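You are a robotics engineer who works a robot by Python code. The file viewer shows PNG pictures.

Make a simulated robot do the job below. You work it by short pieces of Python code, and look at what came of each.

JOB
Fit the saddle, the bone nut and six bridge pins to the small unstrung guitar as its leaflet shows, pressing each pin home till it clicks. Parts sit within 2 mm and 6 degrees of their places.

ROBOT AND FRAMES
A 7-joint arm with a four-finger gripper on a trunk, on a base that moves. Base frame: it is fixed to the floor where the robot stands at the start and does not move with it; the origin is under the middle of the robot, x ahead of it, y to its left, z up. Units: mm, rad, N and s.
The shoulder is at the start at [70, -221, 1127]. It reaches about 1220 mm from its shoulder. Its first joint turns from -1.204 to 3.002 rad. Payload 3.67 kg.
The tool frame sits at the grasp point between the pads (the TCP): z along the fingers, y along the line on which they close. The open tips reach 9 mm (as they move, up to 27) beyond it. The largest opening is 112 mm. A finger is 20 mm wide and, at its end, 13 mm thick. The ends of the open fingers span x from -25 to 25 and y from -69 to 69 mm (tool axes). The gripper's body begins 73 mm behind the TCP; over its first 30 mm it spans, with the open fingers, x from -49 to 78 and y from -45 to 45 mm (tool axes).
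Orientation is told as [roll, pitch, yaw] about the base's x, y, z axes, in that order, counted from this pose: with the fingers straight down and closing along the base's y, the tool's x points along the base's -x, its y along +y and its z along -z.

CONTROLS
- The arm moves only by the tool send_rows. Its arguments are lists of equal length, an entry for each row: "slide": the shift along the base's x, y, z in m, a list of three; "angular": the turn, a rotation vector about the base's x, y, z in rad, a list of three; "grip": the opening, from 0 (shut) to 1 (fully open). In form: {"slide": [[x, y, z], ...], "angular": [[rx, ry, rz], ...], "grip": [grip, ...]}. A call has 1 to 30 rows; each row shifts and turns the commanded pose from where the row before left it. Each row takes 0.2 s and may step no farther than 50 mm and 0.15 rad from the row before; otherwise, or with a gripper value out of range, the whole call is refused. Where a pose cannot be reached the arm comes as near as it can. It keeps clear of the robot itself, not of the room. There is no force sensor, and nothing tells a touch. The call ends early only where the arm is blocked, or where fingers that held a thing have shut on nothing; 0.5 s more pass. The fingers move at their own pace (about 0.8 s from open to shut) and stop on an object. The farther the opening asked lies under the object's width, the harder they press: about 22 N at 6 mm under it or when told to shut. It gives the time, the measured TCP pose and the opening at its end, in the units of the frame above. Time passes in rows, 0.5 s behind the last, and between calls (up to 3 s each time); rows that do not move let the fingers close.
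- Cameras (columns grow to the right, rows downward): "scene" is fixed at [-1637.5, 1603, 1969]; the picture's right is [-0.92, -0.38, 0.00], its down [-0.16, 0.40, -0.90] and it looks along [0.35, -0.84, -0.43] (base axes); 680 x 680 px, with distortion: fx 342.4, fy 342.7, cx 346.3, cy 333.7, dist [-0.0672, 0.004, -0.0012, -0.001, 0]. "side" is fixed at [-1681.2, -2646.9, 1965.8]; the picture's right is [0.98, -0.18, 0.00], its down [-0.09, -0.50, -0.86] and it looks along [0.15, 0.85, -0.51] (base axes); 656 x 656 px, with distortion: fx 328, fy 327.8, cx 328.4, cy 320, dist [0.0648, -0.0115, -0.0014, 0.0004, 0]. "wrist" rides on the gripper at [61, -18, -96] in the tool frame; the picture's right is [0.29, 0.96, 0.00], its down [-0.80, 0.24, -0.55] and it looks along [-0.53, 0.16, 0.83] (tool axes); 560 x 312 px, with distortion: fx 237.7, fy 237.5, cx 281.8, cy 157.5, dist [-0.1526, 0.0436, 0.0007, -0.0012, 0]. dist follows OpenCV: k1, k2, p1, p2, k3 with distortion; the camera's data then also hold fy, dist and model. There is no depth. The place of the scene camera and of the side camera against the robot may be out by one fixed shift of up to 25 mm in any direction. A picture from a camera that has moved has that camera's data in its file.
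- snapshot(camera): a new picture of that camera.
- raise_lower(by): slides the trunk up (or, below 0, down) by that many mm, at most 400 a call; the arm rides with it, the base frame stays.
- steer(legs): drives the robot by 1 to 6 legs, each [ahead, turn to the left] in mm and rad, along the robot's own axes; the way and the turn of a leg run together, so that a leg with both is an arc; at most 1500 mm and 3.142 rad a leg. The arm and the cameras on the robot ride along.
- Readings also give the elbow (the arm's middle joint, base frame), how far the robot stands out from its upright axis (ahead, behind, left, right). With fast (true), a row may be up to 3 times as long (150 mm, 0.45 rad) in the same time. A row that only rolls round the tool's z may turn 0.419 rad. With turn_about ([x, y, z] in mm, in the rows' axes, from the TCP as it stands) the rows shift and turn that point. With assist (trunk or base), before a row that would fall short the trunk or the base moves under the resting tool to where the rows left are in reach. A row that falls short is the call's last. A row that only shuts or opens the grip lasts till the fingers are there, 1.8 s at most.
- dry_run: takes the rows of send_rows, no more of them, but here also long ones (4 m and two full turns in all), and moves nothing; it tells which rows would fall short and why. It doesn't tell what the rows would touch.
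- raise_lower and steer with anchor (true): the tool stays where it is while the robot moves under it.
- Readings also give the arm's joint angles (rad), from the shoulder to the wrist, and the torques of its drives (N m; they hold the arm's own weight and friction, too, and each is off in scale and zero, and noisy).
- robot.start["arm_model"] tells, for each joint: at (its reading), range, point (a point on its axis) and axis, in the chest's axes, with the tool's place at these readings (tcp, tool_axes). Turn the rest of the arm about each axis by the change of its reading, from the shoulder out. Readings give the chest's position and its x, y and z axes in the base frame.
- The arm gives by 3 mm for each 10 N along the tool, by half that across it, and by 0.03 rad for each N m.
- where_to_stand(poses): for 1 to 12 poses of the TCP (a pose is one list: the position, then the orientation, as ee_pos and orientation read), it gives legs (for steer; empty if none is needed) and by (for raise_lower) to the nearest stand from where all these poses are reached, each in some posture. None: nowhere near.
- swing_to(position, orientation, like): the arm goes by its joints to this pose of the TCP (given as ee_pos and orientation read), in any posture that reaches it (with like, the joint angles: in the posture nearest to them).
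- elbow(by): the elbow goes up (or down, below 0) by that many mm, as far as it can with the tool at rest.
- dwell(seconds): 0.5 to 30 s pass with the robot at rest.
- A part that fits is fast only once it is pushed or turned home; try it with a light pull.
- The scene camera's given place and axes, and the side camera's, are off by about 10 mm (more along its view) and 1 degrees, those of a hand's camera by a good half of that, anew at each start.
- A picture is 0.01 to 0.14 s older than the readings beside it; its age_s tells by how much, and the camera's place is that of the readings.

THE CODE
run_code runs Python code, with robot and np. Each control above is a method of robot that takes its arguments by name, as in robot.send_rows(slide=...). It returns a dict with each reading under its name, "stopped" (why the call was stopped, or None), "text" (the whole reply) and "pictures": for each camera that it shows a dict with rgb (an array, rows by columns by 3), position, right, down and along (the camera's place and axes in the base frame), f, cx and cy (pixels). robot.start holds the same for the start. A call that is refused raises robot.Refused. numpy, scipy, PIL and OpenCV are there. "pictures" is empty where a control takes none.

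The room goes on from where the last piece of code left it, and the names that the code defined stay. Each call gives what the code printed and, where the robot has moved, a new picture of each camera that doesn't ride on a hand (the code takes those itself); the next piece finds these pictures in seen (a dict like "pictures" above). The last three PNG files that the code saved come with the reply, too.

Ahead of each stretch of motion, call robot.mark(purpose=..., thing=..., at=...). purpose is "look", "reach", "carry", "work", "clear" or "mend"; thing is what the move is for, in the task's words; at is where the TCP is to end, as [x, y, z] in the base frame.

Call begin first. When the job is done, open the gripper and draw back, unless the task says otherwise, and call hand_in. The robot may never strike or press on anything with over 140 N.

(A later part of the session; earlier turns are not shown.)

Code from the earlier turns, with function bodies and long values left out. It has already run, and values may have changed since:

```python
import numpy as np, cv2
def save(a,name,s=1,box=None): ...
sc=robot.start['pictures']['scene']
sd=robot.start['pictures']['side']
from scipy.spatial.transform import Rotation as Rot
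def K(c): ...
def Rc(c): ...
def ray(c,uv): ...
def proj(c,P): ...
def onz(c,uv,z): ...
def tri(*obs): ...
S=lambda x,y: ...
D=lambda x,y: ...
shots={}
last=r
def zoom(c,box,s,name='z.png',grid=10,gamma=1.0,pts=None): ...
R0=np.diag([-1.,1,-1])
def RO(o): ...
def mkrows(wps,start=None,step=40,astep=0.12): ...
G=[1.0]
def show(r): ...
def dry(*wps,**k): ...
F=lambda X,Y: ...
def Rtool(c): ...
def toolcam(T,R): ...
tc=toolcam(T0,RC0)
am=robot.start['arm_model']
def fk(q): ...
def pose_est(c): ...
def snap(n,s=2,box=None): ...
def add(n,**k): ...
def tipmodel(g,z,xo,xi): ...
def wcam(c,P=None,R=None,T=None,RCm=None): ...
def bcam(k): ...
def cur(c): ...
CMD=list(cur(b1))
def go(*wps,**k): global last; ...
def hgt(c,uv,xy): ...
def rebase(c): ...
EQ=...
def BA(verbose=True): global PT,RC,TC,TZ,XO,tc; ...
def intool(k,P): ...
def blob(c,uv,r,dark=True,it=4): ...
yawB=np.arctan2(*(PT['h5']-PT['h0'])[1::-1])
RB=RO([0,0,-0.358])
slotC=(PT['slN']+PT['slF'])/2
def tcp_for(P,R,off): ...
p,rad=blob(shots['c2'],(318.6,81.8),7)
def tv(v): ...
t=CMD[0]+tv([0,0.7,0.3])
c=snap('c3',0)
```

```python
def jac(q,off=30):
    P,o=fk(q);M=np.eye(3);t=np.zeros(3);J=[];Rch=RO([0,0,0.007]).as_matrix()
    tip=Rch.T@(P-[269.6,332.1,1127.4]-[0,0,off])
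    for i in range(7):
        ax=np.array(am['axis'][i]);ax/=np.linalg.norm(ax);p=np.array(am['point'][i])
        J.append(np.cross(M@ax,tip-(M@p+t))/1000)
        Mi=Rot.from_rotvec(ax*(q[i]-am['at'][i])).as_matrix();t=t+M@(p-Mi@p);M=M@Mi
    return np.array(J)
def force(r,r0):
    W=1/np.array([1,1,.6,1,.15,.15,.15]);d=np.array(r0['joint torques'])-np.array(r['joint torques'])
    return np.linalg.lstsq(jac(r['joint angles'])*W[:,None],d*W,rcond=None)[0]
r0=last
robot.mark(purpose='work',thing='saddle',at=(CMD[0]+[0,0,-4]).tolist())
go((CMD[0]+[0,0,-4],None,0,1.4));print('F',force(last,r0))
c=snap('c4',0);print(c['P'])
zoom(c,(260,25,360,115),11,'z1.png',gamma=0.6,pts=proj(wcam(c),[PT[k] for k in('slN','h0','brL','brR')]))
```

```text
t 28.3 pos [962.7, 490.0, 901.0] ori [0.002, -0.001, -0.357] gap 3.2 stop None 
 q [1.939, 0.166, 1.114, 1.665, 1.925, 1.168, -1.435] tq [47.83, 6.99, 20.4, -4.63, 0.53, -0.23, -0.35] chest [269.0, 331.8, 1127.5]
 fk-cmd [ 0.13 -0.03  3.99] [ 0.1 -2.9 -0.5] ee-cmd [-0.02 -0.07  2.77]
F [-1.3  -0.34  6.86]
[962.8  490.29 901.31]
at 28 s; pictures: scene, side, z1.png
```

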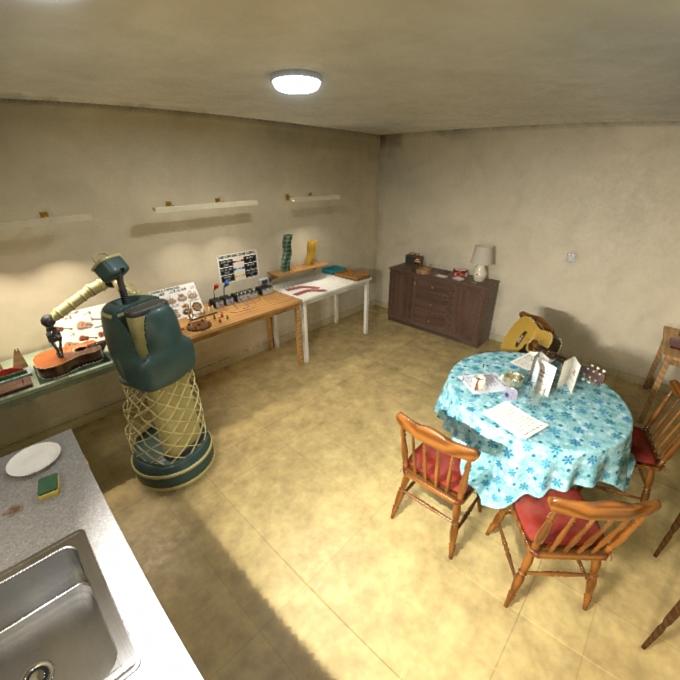

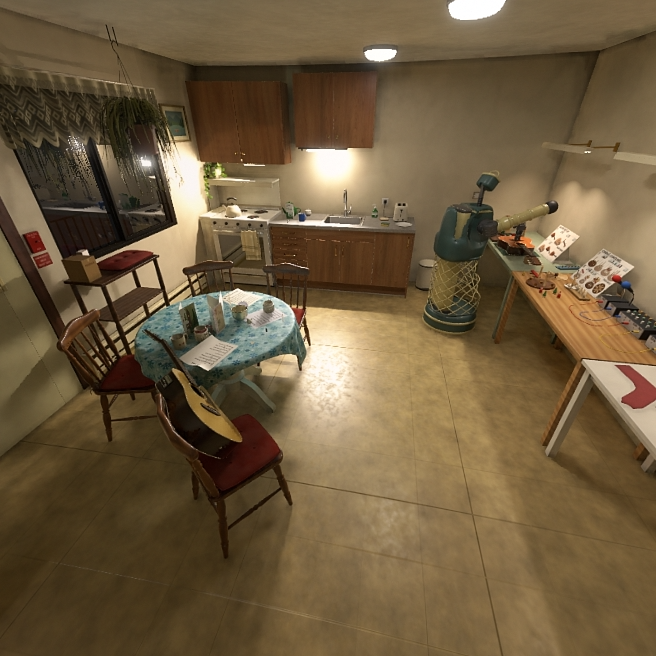

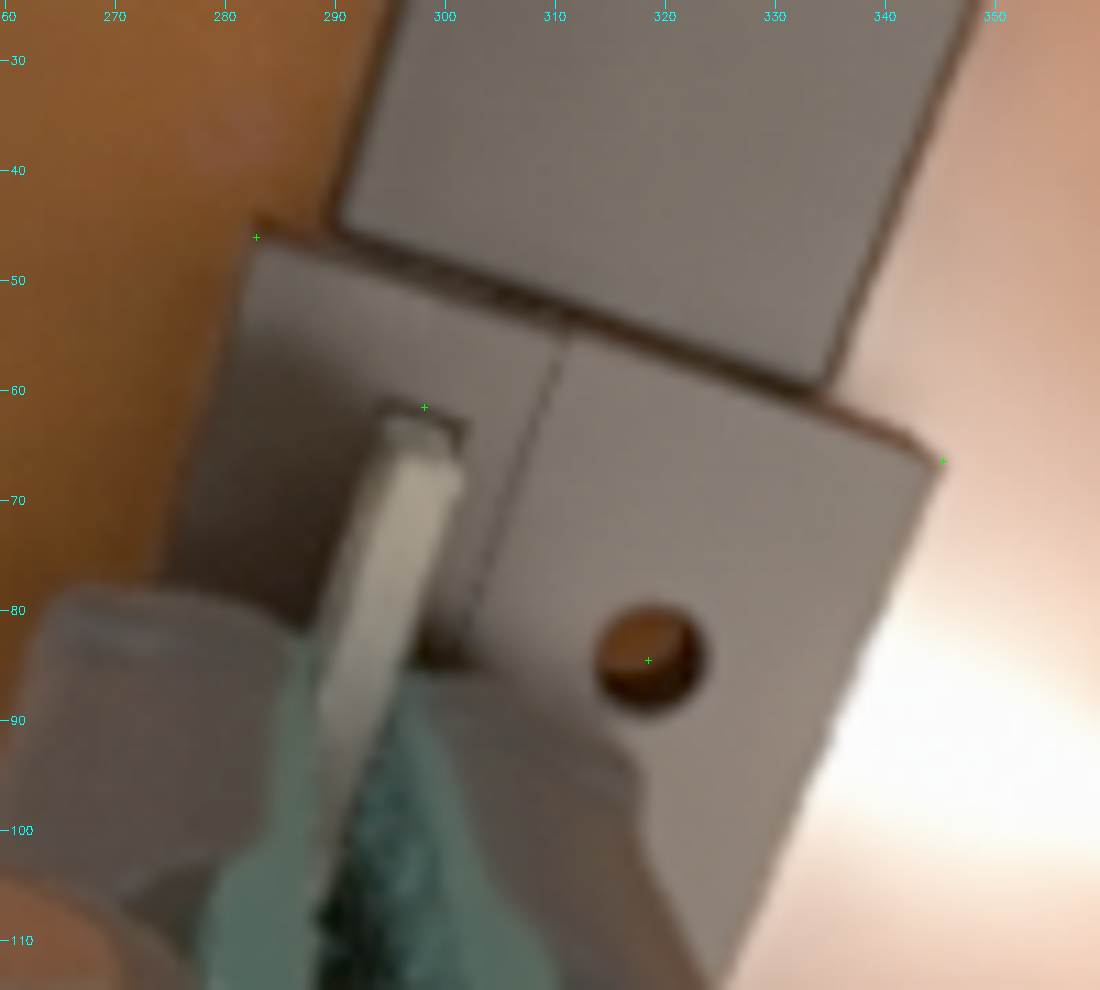

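```python
t=CMD[0]+[0,0,3.5]
robot.mark(purpose='clear',thing='saddle',at=(t+[0,0,30]).tolist())
go((t,None,0),(t,None,0.2),(t+[0,0,30],None,0.55,10))
c=snap('c5',0);print(c['P'])
zoom(c,(220,20,360,180),7,'z1.png',gamma=0.7,pts=proj(wcam(c),[PT[k] for k in('slN','slF','h0','h5','brL','brR')]))
```

```text
t 30.1 pos [963.5, 490.6, 933.1] ori [0.008, 0.004, -0.362] gap 62.3 stop None 
 q [1.976, 0.175, 1.129, 1.665, 1.965, 1.189, -1.445] tq [49.61, 6.55, 23.73, -6.3, 0.9, 0.21, -0.27] chest [270.2, 331.7, 1128.3]
 fk-cmd [ 0.41 -0.75  1.58] [ 5.5 -1.5 -8.4] ee-cmd [0.78 0.53 1.37]
[963.14 490.37 932.85]
at 30 s; pictures: scene, side, z1.png
```

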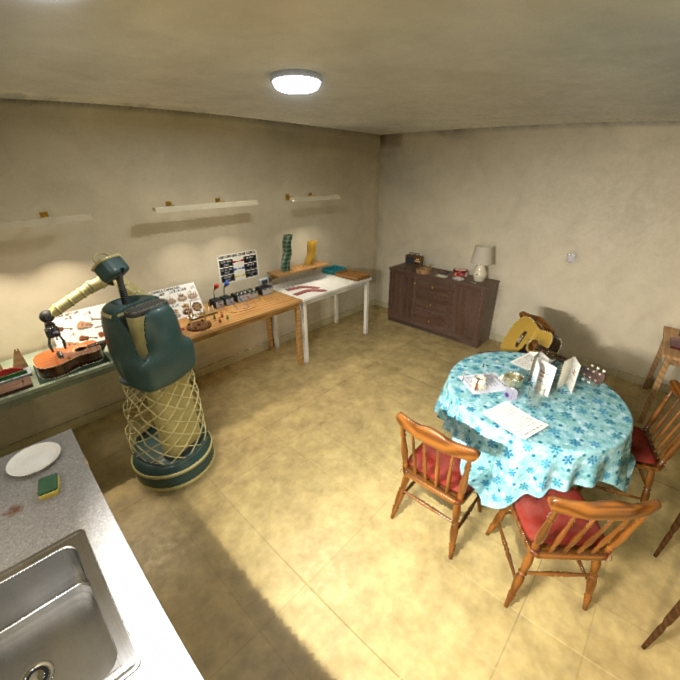

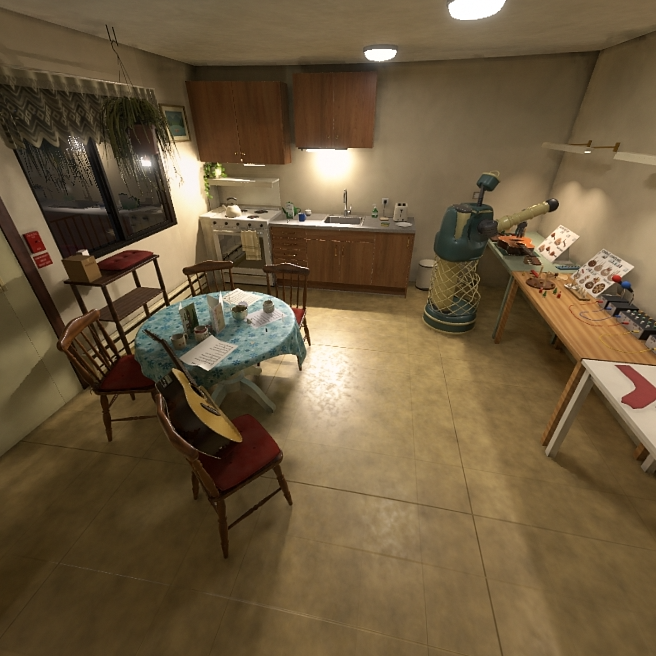

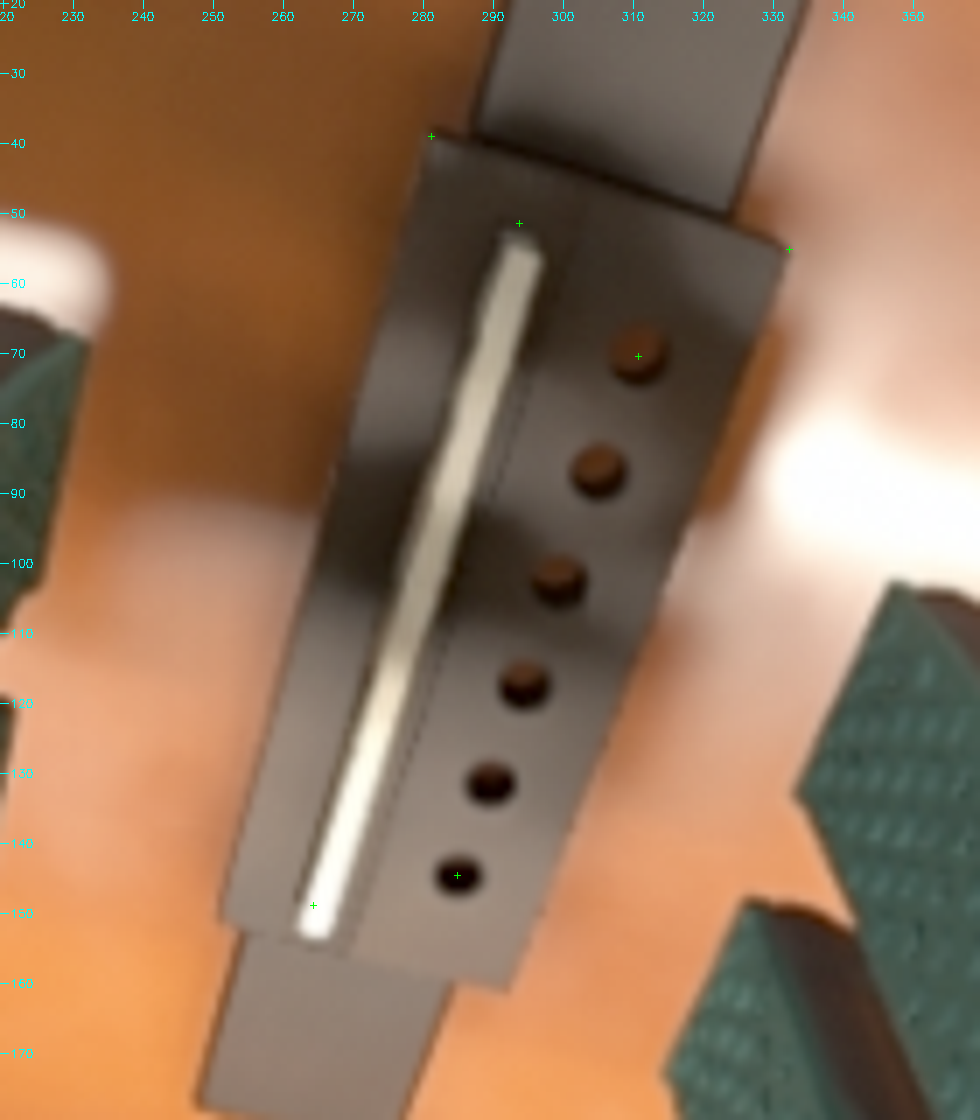

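```python
c=shots['c5']
for i in (1,3,4,5):
    p,rad=blob(c,proj(wcam(c),PT['h%d'%i])[0],6);add('h%d'%i,c5=tuple(p));print(p,rad)
add('h0',c5=(310.6,70.3));add('h2',c5=(299.4,102.7));add('brR',c5=(332.2,55.2));add('brL',c5=(281.2,39))
BA(('h','sl'))
C5=bcam('c5');ex=(PT['slF']-PT['slN']);ex/=np.linalg.norm(ex);ey=np.cross([0,0,1],ex)
print(hgt(C5,(264.3,153.7),PT['slF']-ex),hgt(C5,(294.6,55.5),PT['slN']+ex))
slotC=(PT['slN']+PT['slF'])/2
print(hgt(sc,S(712,352),slotC-ey*560),hgt(sd,D(385,463),slotC-ey*560))
for L in (500,540,580):
    N=slotC-ey*L;print(L,N,(proj(sc,N)[0]+.5-[0,260])*5,[proj(wcam(c,np.array(P,float),RB.as_matrix()@R0),N)[0] for P in([790,70,960],[790,-20,945],[830,-70,950])])
print((proj(sc,slotC+ey*7)[0]+.5-[0,260])*5)
```

```text
[305.28  87.23] 4.2493815
[294.78 117.08] 3.95758
[289.69 131.57] 3.4050062
[285.06 144.69] 3.163855
dT [-4.92  3.15 -1.48] [0.31 0.23 0.56] dR mrad [9.08 3.09 0.48] [1.96 1.58 1.23] xo [24.72  5.26  0.61] {'open': 8.99, 'g67': 23.74, 'g20': 27.13}
{'open': 0.28, 'g67': 0.3, 'g20': 0.18, 'a1': 0.18, 'a2': 0.13, 'a3': 0.24, 'a4': 0.24, 'b1': 0.43, 'b2': 0.14, 'b3': 0.29, 'c1': 0.08, 'c2': 0.14, 'c5': 0.11}
h0 [940.98 513.21 873.69] [0.47 0.31 1.35]
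h5 [995.25 493.07 873.68] [0.77 0.35 1.35]
h2 [962.62 505.13 873.69] [0.59 0.33 1.35]
h3 [973.3  501.31 873.69] [0.65 0.34 1.35]
h1 [951.83 509.24 873.69] [0.53 0.32 1.35]
h4 [984.39 497.15 873.69] [0.71 0.34 1.35]
slN [928.49 502.83 873.7 ] [0.42 0.29 1.35]
slF [997.75 477.05 873.69] [0.79 0.43 1.35]
[996.84 477.54 882.19] [929.35 502.73 883.35]
[784.98  -9.09 857.81] [753.36 -21.5  874.18]
500 [788.73  21.33 873.69] [691.6 349.9] [array([218.39,  95.44]), array([335.1 ,  94.19]), array([406.06,  34.86])]
540 [774.78 -16.15 873.69] [717.84 342.21] [array([169.72,  82.95]), array([282.89,  77.97]), array([354.86,  13.3 ])]
580 [760.83 -53.64 873.69] [743.66 334.64] [array([121.89,  71.15]), array([227.18,  62.07]), array([297.23,  -8.04])]
[320.08 460.05]
at 30 s; pictures: none, as the robot has not moved
```

```python
nutC=(PT['nutN']+PT['nutF'])/2
robot.mark(purpose='reach',thing='bone nut',at=[nutC[0],nutC[1],815])
rebase(shots['c5'])
go(([935,420,955],RB,0.55),([800,65,955],RB,0.55))
c=snap('d1',3)
go(([805,-50,940],RB,0.55))
c=snap('d2',3)
```

```text
t 33.0 pos [800.1, 65.0, 953.9] ori [0.001, 0.002, -0.351] gap 62.3 stop None 
 q [2.29, 1.096, 0.869, 2.332, 1.77, 1.333, -1.681] tq [26.74, -20.23, 21.17, -2.41, 0.94, 0.12, -0.41] chest [270.4, 331.4, 1128.3]
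 fk-cmd [-1.39  0.87  0.45] [0.3 0.3 4.4] ee-cmd [ 0.1  0.  -1.1]
t 34.6 pos [805.2, -51.2, 939.5] ori [-0.004, 0.001, -0.355] gap 62.3 stop None 
 q [2.358, 1.337, 0.784, 2.265, 1.689, 1.461, -1.927] tq [21.34, -28.27, 22.65, -1.09, 0.85, 0.05, -0.49] chest [269.8, 331.7, 1128.3]
 fk-cmd [-1.02 -0.89  0.17] [-4.7  3.   3.2] ee-cmd [ 0.2 -1.2 -0.5]
at 35 s; pictures: scene, side, d1.png, d2.png
```

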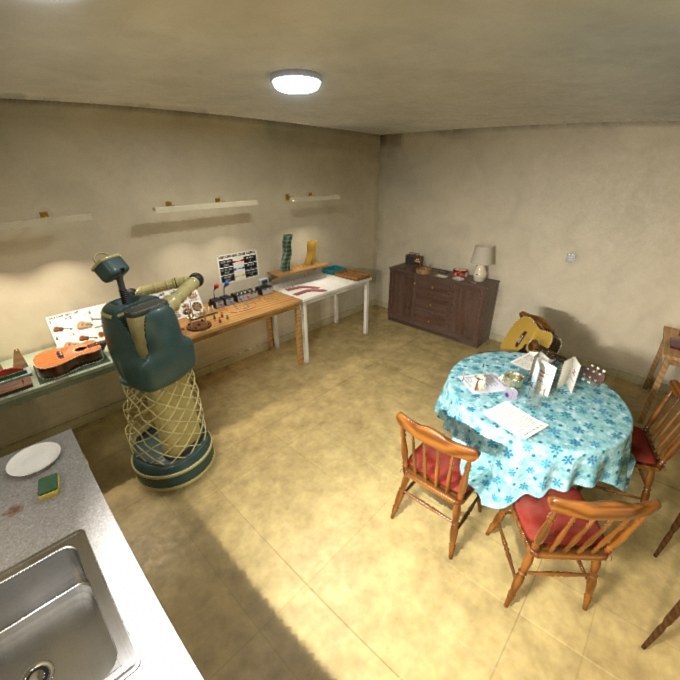

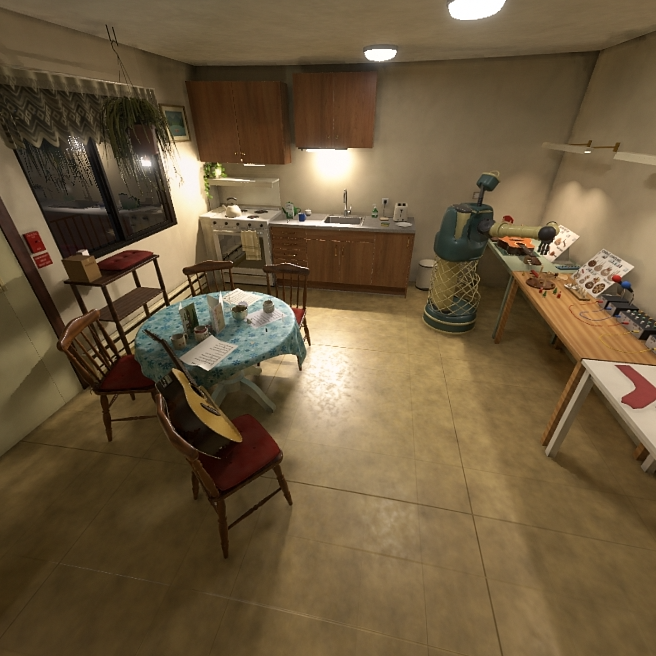

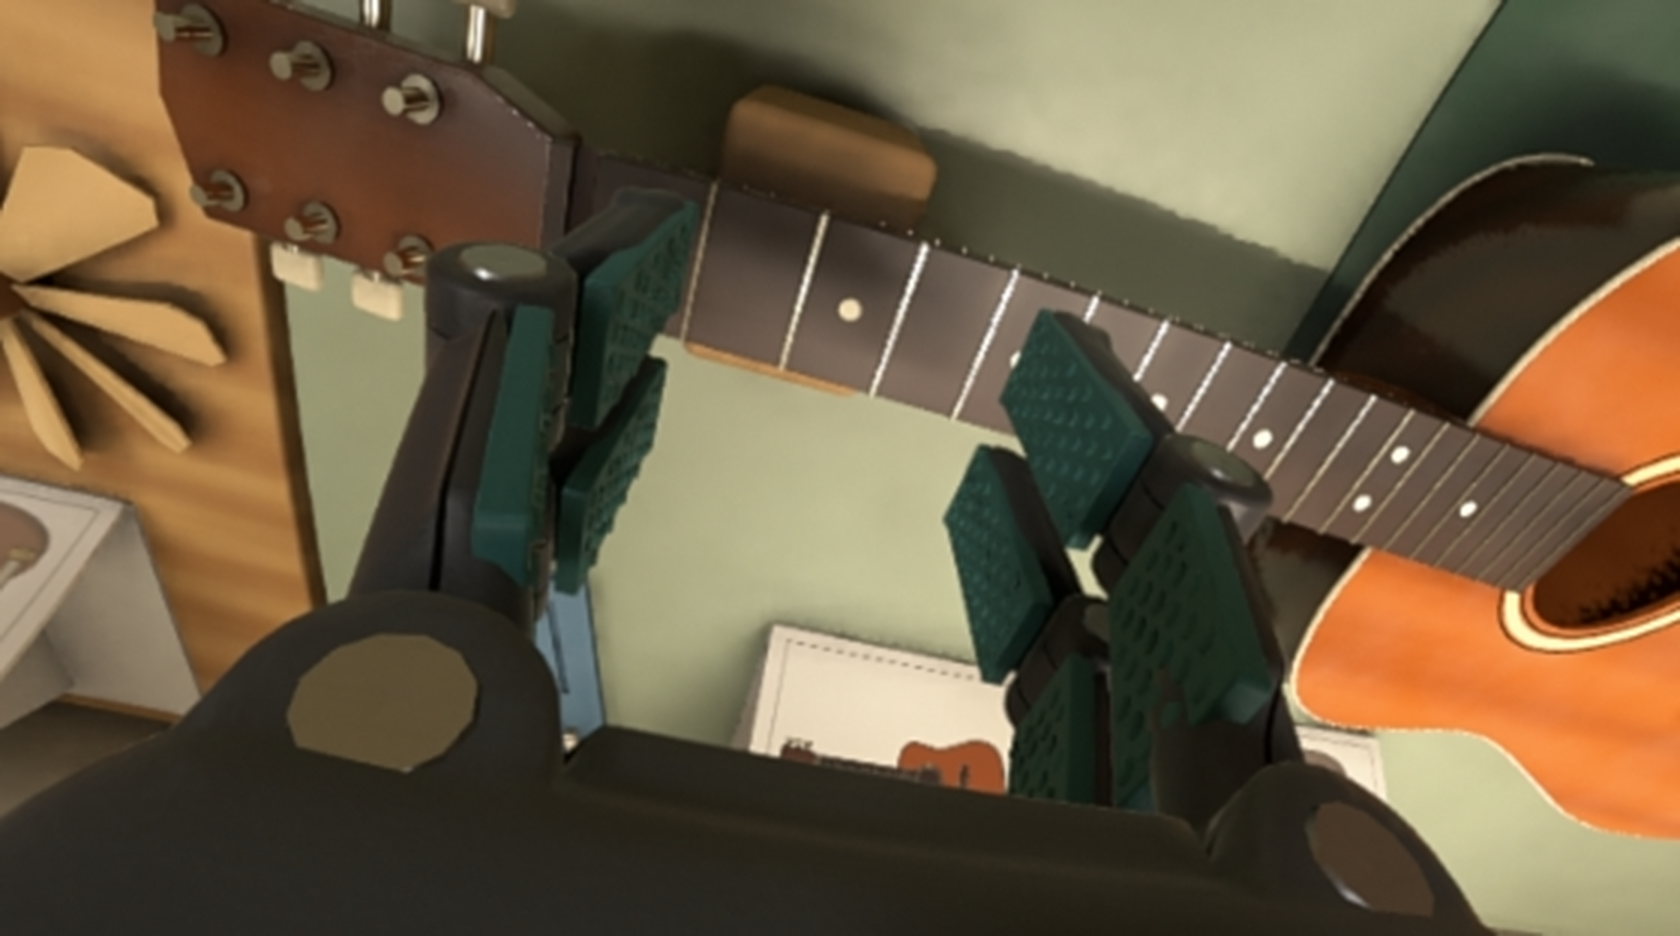

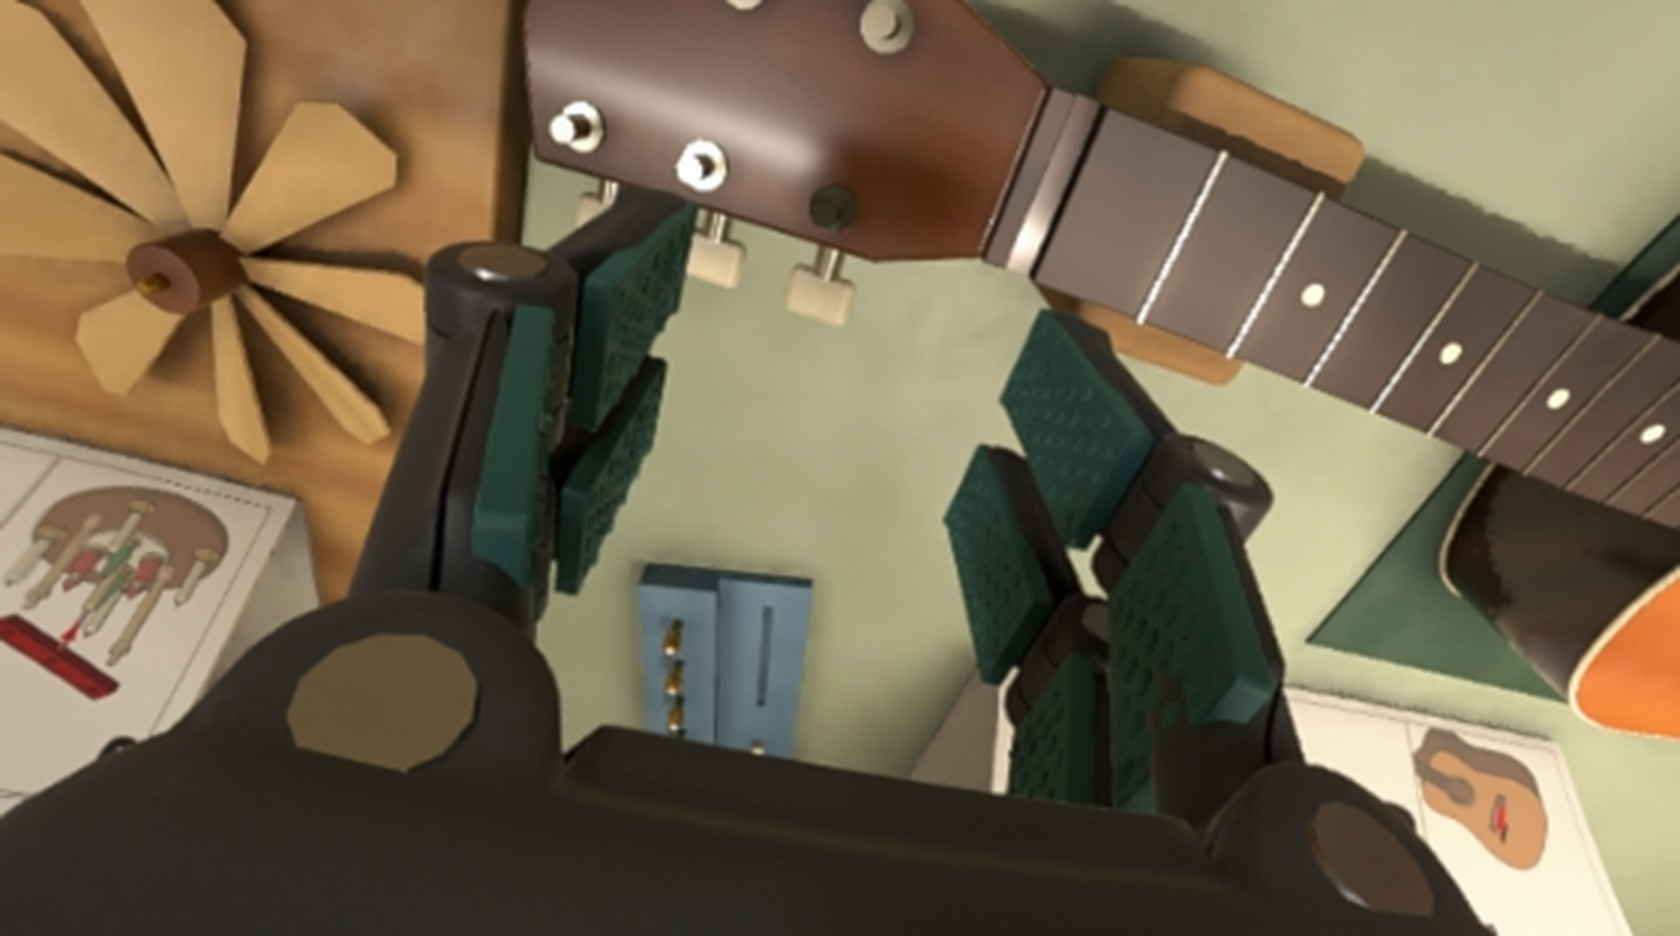

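```python
d1,d2=shots['d1'],shots['d2']
zoom(d1,(165,25,255,120),11,'z1.png',gamma=0.5)
zoom(d2,(315,20,415,115),11,'z2.png',gamma=0.7)
zoom(d2,(200,175,290,260),11,'z3.png',gamma=0.8)
```

```text
at 35 s; pictures: z1.png, z2.png, z3.png
```

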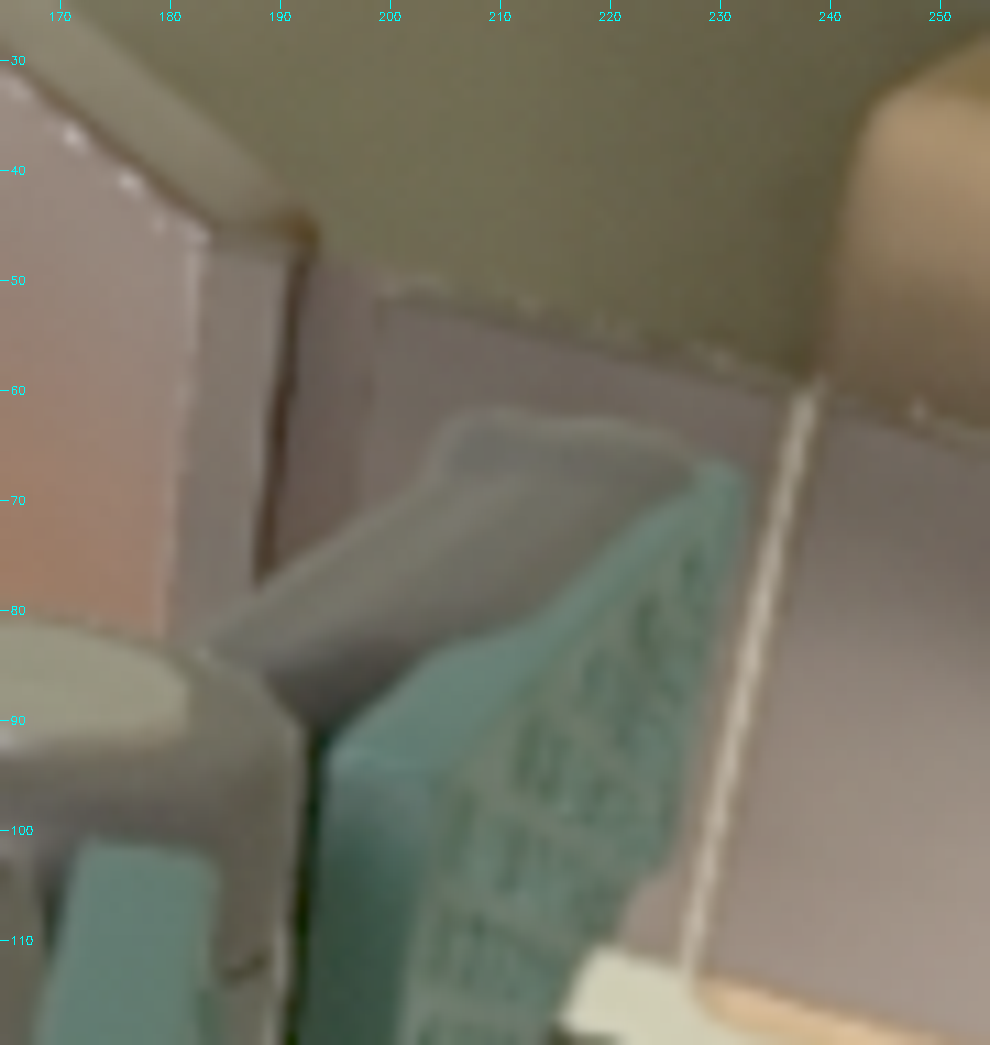

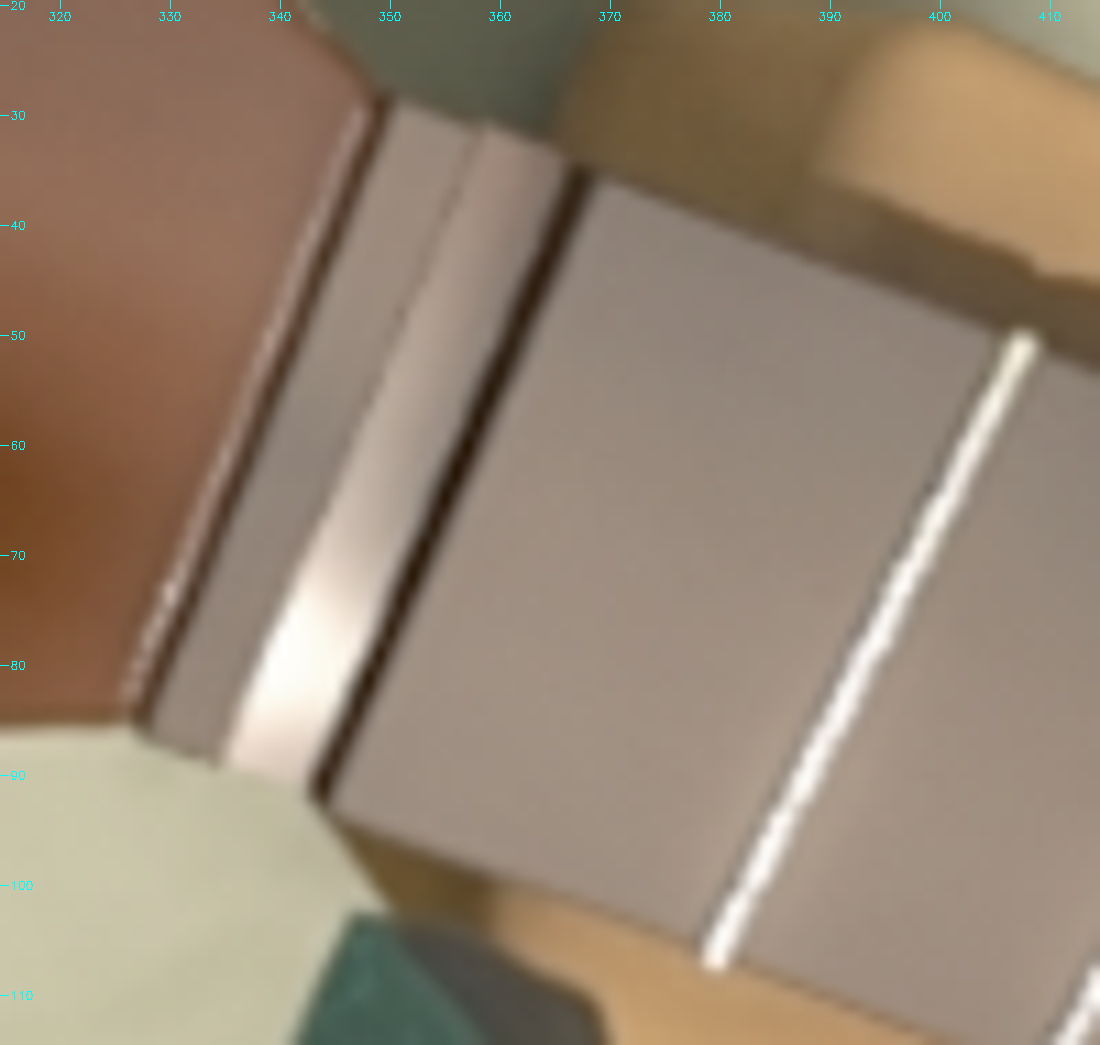

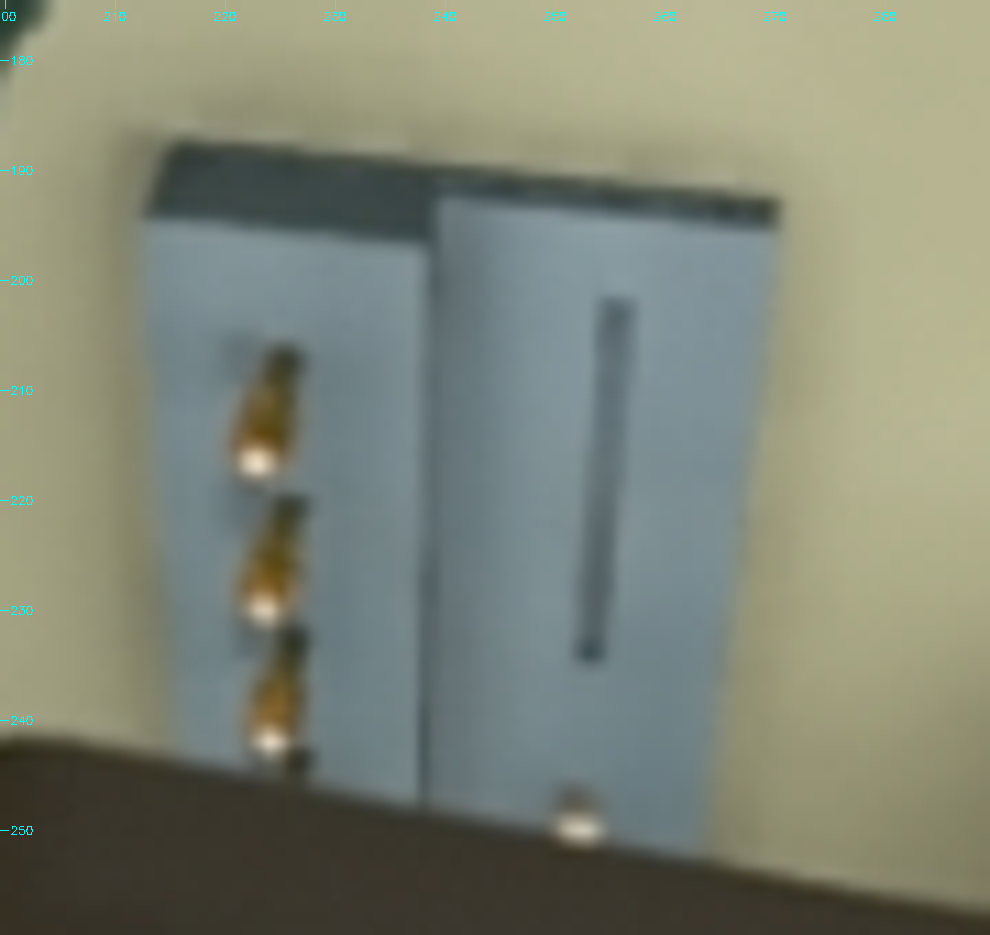

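```python
T3=lambda X,Y:((X+.5)/3-.5,(Y+.5)/3-.5)
add('fr1N',d1=(238,60.3),d2=(407.9,49.8));add('fr1F',d1=(227.2,113.3),d2=(379.2,107.6))
add('fbN',d1=(199.2,51.6),d2=(368.9,35.3));add('lipN',d1=(190.8,48.2),d2=(358.6,30.8));add('lipO',d1=(183.3,46.8),d2=(350.2,28.1))
add('fdot3',d1=tuple(blob(d1,T3(849,309),6)[0]),d2=tuple(blob(d2,T3(1313,294),6)[0]))
add('fdot9',d1=tuple(blob(d1,T3(1263,438),5)[0]),d2=tuple(blob(d2,T3(1652,433),5)[0]))
add('dot0',d2=(222.7,216.5));add('dot1',d2=(223.4,229.8));add('dot2',d2=(224,241.9));add('trayc',d2=(270.3,195.5));add('blk',d2=(212.4,194.3));add('blk2',d2=(238.7,196.7))
BA(('f','l','dot','nut','tray','blk'))
D1,D2=bcam('d1'),bcam('d2');zf=PT['fdot3'][2]
gc=lambda P:np.array([(P-slotC)@ex,(P-slotC)@ey,P[2]])
for n,uv in dict(fbN=(368.9,35.3),fbF=(344.2,93.2),lipN=(358.6,30.8),lipF=(334.4,89.2),lipO=(350.2,28.1),lipOF=(327.5,86.8),floorN=(366.3,34),floorF=(342.4,91.2)).items(): print(n,gc(onz(D2,uv,zf)),gc(onz(D2,uv,zf-4)))
print([gc(PT[k]) for k in('fdot3','fdot9','fr1N','fr1F','fbN','lipN','lipO')])
print(hgt(D2,(342.4,91.2),onz(D2,(344.2,93.2),zf)),hgt(D1,(192.9,48),PT['lipN']))
```

```text
dT [-4.82  3.16 -1.58] [0.29 0.22 0.55] dR mrad [8.46 2.88 0.44] [1.75 1.46 1.16] xo [24.74  5.27  0.65] {'open': 8.91, 'g67': 23.66, 'g20': 27.05}
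{'open': 0.28, 'g67': 0.29, 'g20': 0.17, 'a1': 0.18, 'a2': 0.13, 'a3': 0.23, 'a4': 0.25, 'b1': 0.43, 'b2': 0.14, 'b3': 0.29, 'c1': 0.08, 'c2': 0.14, 'c5': 0.11, 'd1': 0.2, 'd2': 0.15}
trayc [972.   -75.18 786.58] [0.4  0.33 0.8 ]
leafBR [1006.67   15.95  782.42] [0.46 0.44 0.75]
nutF [1128.6  -124.19  793.24] [0.93 0.41 1.  ]
nutN [1085.87 -116.59  793.21] [0.76 0.37 1.  ]
trayf [1151.52 -108.38  786.65] [0.91 0.49 0.82]
blk [ 957.35 -153.31  795.79] [0.4  0.4  0.85]
dot0 [ 982.13 -139.86  814.46] [0.4  0.35 0.86]
dot1 [1009.61 -144.98  814.43] [0.46 0.38 0.86]
dot2 [1037.03 -149.88  814.44] [0.53 0.44 0.87]
dot4 [1091.83 -160.04  814.45] [0.73 0.52 0.87]
dot5 [1119.26 -165.07  814.44] [0.83 0.56 0.87]
blk2 [ 963.98 -117.98  795.79] [0.39 0.32 0.84]
blk3 [1144.43 -151.41  795.8 ] [0.91 0.58 0.86]
fr1N [771.54  37.92 873.44] [0.47 0.45 1.23]
fr1F [812.53  23.03 873.43] [0.64 0.41 1.26]
fbN [762.67  10.3  872.3 ] [0.45 0.4  1.25]
lipN [759.93   3.84 870.28] [0.45 0.39 1.28]
lipO [758.28  -1.71 869.9 ] [0.45 0.39 1.29]
fdot3 [806.3   68.38 873.16] [0.6  0.57 1.25]
fdot9 [852.   191.9  873.86] [0.97 1.48 1.45]
fbN [ -20.67 -519.79  873.16] [ -20.78 -518.4   869.16]
fbF [  20.5  -519.57  873.16] [  21.39 -518.17  869.16]
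lipN [ -20.88 -527.35  873.16] [ -21.   -526.14  869.16]
lipF [  20.01 -527.42  873.16] [  20.89 -526.21  869.16]
lipO [ -20.55 -533.15  873.16] [ -20.66 -532.09  869.16]
lipOF [  19.93 -532.73  873.16] [  20.81 -531.66  869.16]
floorN [ -20.81 -521.76  873.16] [ -20.92 -520.41  869.16]
floorF [  19.56 -521.4   873.16] [  20.43 -520.04  869.16]
[array([   0.05, -449.78,  873.16]), array([  -0.19, -318.08,  873.86]), array([ -21.89, -490.45,  873.44]), array([  21.71, -490.11,  873.43]), array([ -20.58, -519.44,  872.3 ]), array([ -20.9 , -526.44,  870.28]), array([ -20.51, -532.22,  869.9 ])]
[801.24  -4.31 868.06] [760.47   3.99 866.28]
at 35 s; pictures: none, as the robot has not moved
```

```python
nutC=(PT['nutN']+PT['nutF'])/2;RT=RO([0,0,-0.181])
gN=tcp_for(nutC,RT,[8,0,22.7]);print(gN)
rebase(shots['d2'])
wps=(([960,-105,925],RT,0.12),([1090,-121,870],RT,0.12),(gN+[0,0,14],RT,0.12,16))
print(robot.dry_run(**mkrows(wps,start=(CMD[0],CMD[1],G[0])))['text'])
go(*wps)
c=snap('e1',0);print(c['P'])
zoom(c,(170,0,350,190),6,'z1.png',gamma=0.7,pts=proj(wcam(c),[PT[k] for k in('nutF','nutN','dot4','dot5','trayf')]))
```

```text
[1115.1  -121.83  815.93]
every row is in reach
t 38.2 pos [1115.9, -121.5, 829.2] ori [0.0, 0.001, -0.181] gap 13.6 stop None 
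 q [1.913, 0.867, 0.855, 1.405, 1.881, 1.18, -2.555] tq [48.16, -10.52, 23.16, -4.75, 0.92, 0.09, -0.37] chest [269.7, 331.1, 1127.7]
 fk-cmd [-1.33 -0.53  0.12] [-3.4  1.2 -2.1] ee-cmd [ 0.8   0.33 -0.73]
[1115.06 -121.89  829.52]
at 38 s; pictures: scene, side, z1.png
```

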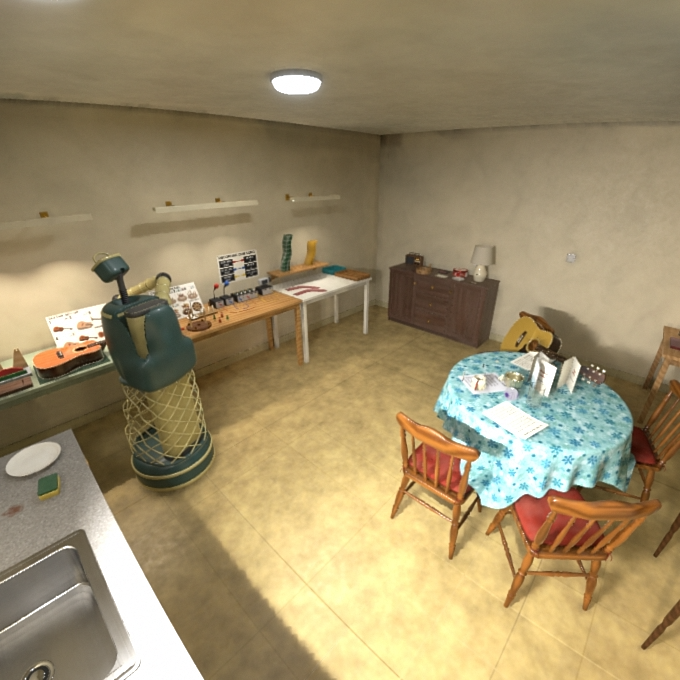

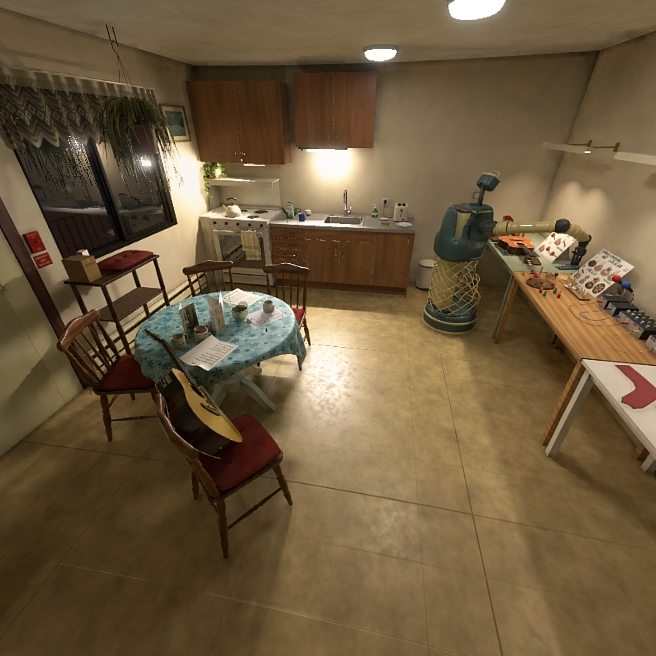

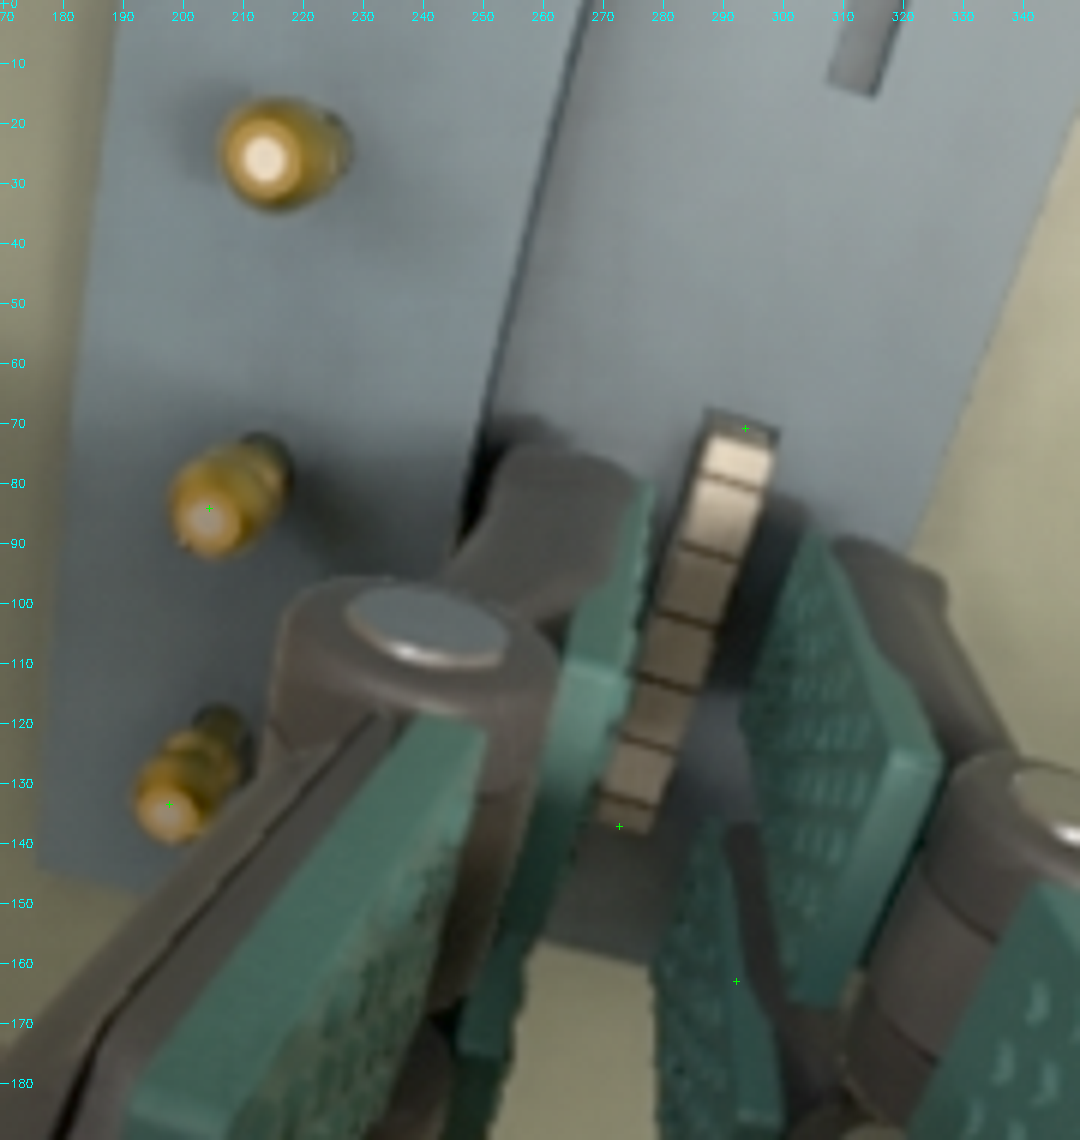

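```python
add('nutN',e1=(293.4,72.6));add('nutF',e1=(272.8,138));add('dot3',e1=(213.6,26));add('dot4',e1=(203.9,85.8));add('dot5',e1=(197.3,134.8))
BA(('nut','dot','tray'))
print(intool('e1',[PT['nutN'],PT['nutF']]))
nutC=(PT['nutN']+PT['nutF'])/2;gN=tcp_for(nutC,RT,[8,0,22.9]);print(gN)
rebase(shots['e1'])
go((gN,RT,0.12,5))
c=snap('e2',0);print(c['P'])
zoom(c,(170,0,350,190),6,'z1.png',gamma=0.7,pts=proj(wcam(c,gN,RT.as_matrix()@R0),[PT[k] for k in('nutF','nutN','dot3','dot4','dot5','trayf')]))
```

```text
dT [-4.81  3.1  -1.56] [0.28 0.2  0.54] dR mrad [8.23 3.21 0.61] [1.62 1.35 1.14] xo [24.74  5.27  0.65] {'open': 8.92, 'g67': 23.66, 'g20': 27.05}
{'open': 0.28, 'g67': 0.29, 'g20': 0.17, 'a1': 0.18, 'a2': 0.13, 'a3': 0.23, 'a4': 0.26, 'b1': 0.42, 'b2': 0.15, 'b3': 0.29, 'c1': 0.08, 'c2': 0.14, 'c5': 0.11, 'd1': 0.2, 'd2': 0.15, 'e1': 0.09}
trayc [972.17 -75.16 786.43] [0.37 0.31 0.76]
nutF [1128.95 -124.17  793.02] [0.67 0.33 0.86]
nutN [1086.4  -116.61  792.94] [0.53 0.31 0.84]
trayf [1151.95 -108.39  786.5 ] [0.83 0.45 0.79]
dot0 [ 982.33 -139.96  814.2 ] [0.36 0.31 0.79]
dot1 [1009.88 -145.09  814.17] [0.4  0.33 0.8 ]
dot2 [1037.33 -150.01  814.18] [0.47 0.4  0.8 ]
dot3 [1064.8  -155.2   814.17] [0.46 0.36 0.8 ]
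dot4 [1092.26 -160.3   814.19] [0.53 0.39 0.8 ]
dot5 [1119.76 -165.35  814.18] [0.63 0.42 0.81]
[[ 28.7    0.12  36.51]
 [-14.52   0.41  36.38]]
[1115.54 -121.83  815.88]
t 39.1 pos [1115.4, -121.6, 815.7] ori [0.0, 0.001, -0.181] gap 13.6 stop None 
 q [1.895, 0.862, 0.855, 1.398, 1.88, 1.164, -2.555] tq [49.19, -9.99, 22.56, -5.27, 0.69, 0.05, -0.43] chest [269.7, 331.1, 1127.7]
 fk-cmd [-0.73  0.57  1.71] [-1.3  1.1 -3.1] ee-cmd [-0.14  0.23 -0.18]
[1114.98 -121.29  815.97]
at 39 s; pictures: scene, side, z1.png
```

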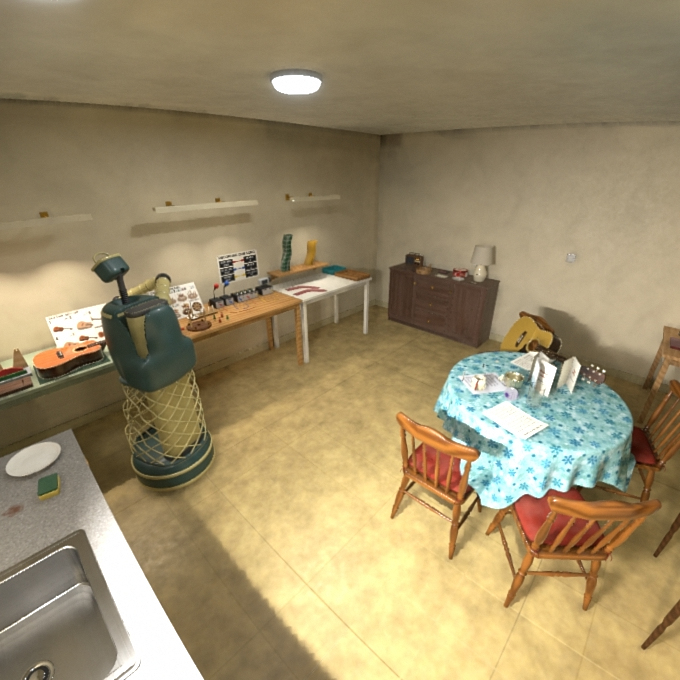

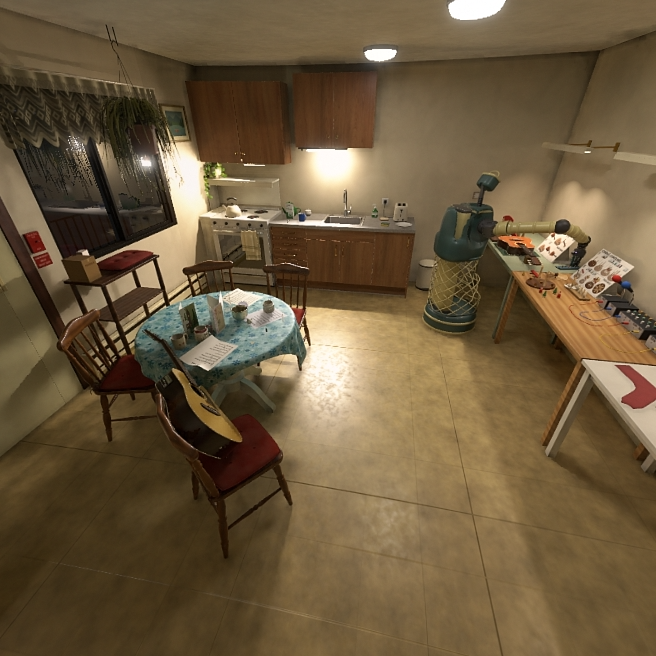

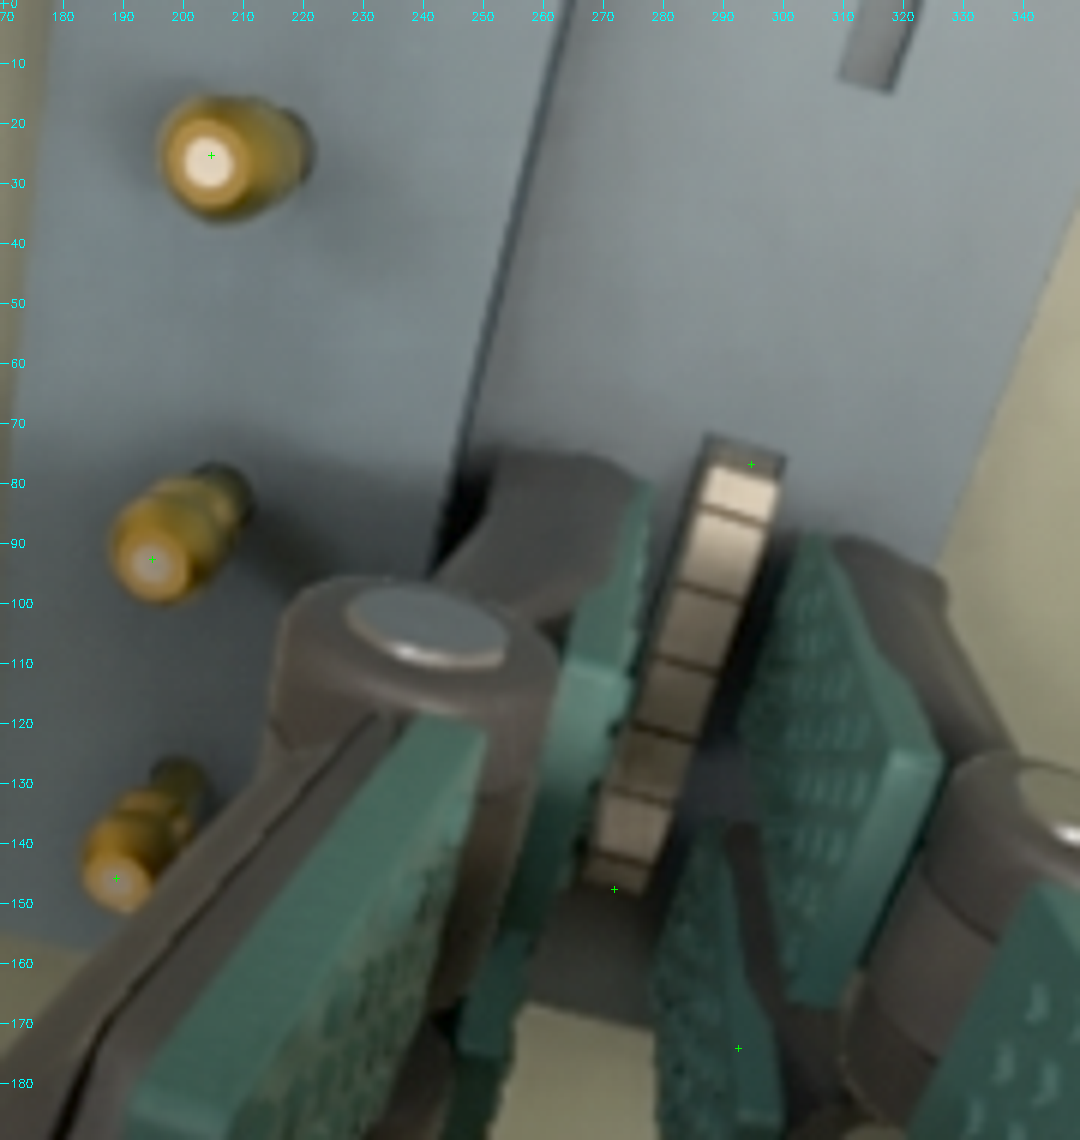

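```python
add('nutN',e2=(294.2,78.1));add('nutF',e2=(271.6,148));add('dot3',e2=(204.2,26.5));add('dot4',e2=(194.5,93.5));add('dot5',e2=(188.6,146.5))
go((gN,None,0))
robot.mark(purpose='carry',thing='bone nut',at=[788,-3,900])
go((gN+[0,0,10],None,0,4),(gN+[-3,0,35],None,0,13))
c=snap('e3',0)
zoom(c,(250,40,340,160),9,'z1.png',gamma=0.7)
```

```text
t 39.7 pos [1117.2, -122.4, 816.3] ori [0.004, -0.007, -0.181] gap 6.1 stop None 
 q [1.895, 0.867, 0.855, 1.401, 1.878, 1.155, -2.557] tq [47.87, -10.6, 23.08, -1.86, 1.04, 0.13, -0.35] chest [269.7, 331.3, 1127.7]
 fk-cmd [-0.73 -0.81  0.89] [ 2.8 -6.6 -2.4] ee-cmd [ 1.66 -0.57  0.42]
t 41.3 pos [1113.9, -121.3, 851.5] ori [0.004, -0.007, -0.182] gap 6.1 stop None 
 q [1.943, 0.88, 0.862, 1.421, 1.883, 1.201, -2.552] tq [47.46, -11.79, 23.28, -4.14, 0.85, -0.1, -0.22] chest [269.7, 331.2, 1127.7]
 fk-cmd [-0.25 -0.28  1.9 ] [ 2.2 -7.3 -2.4] ee-cmd [1.36 0.53 0.62]
at 41 s; pictures: scene, side, z1.png
```

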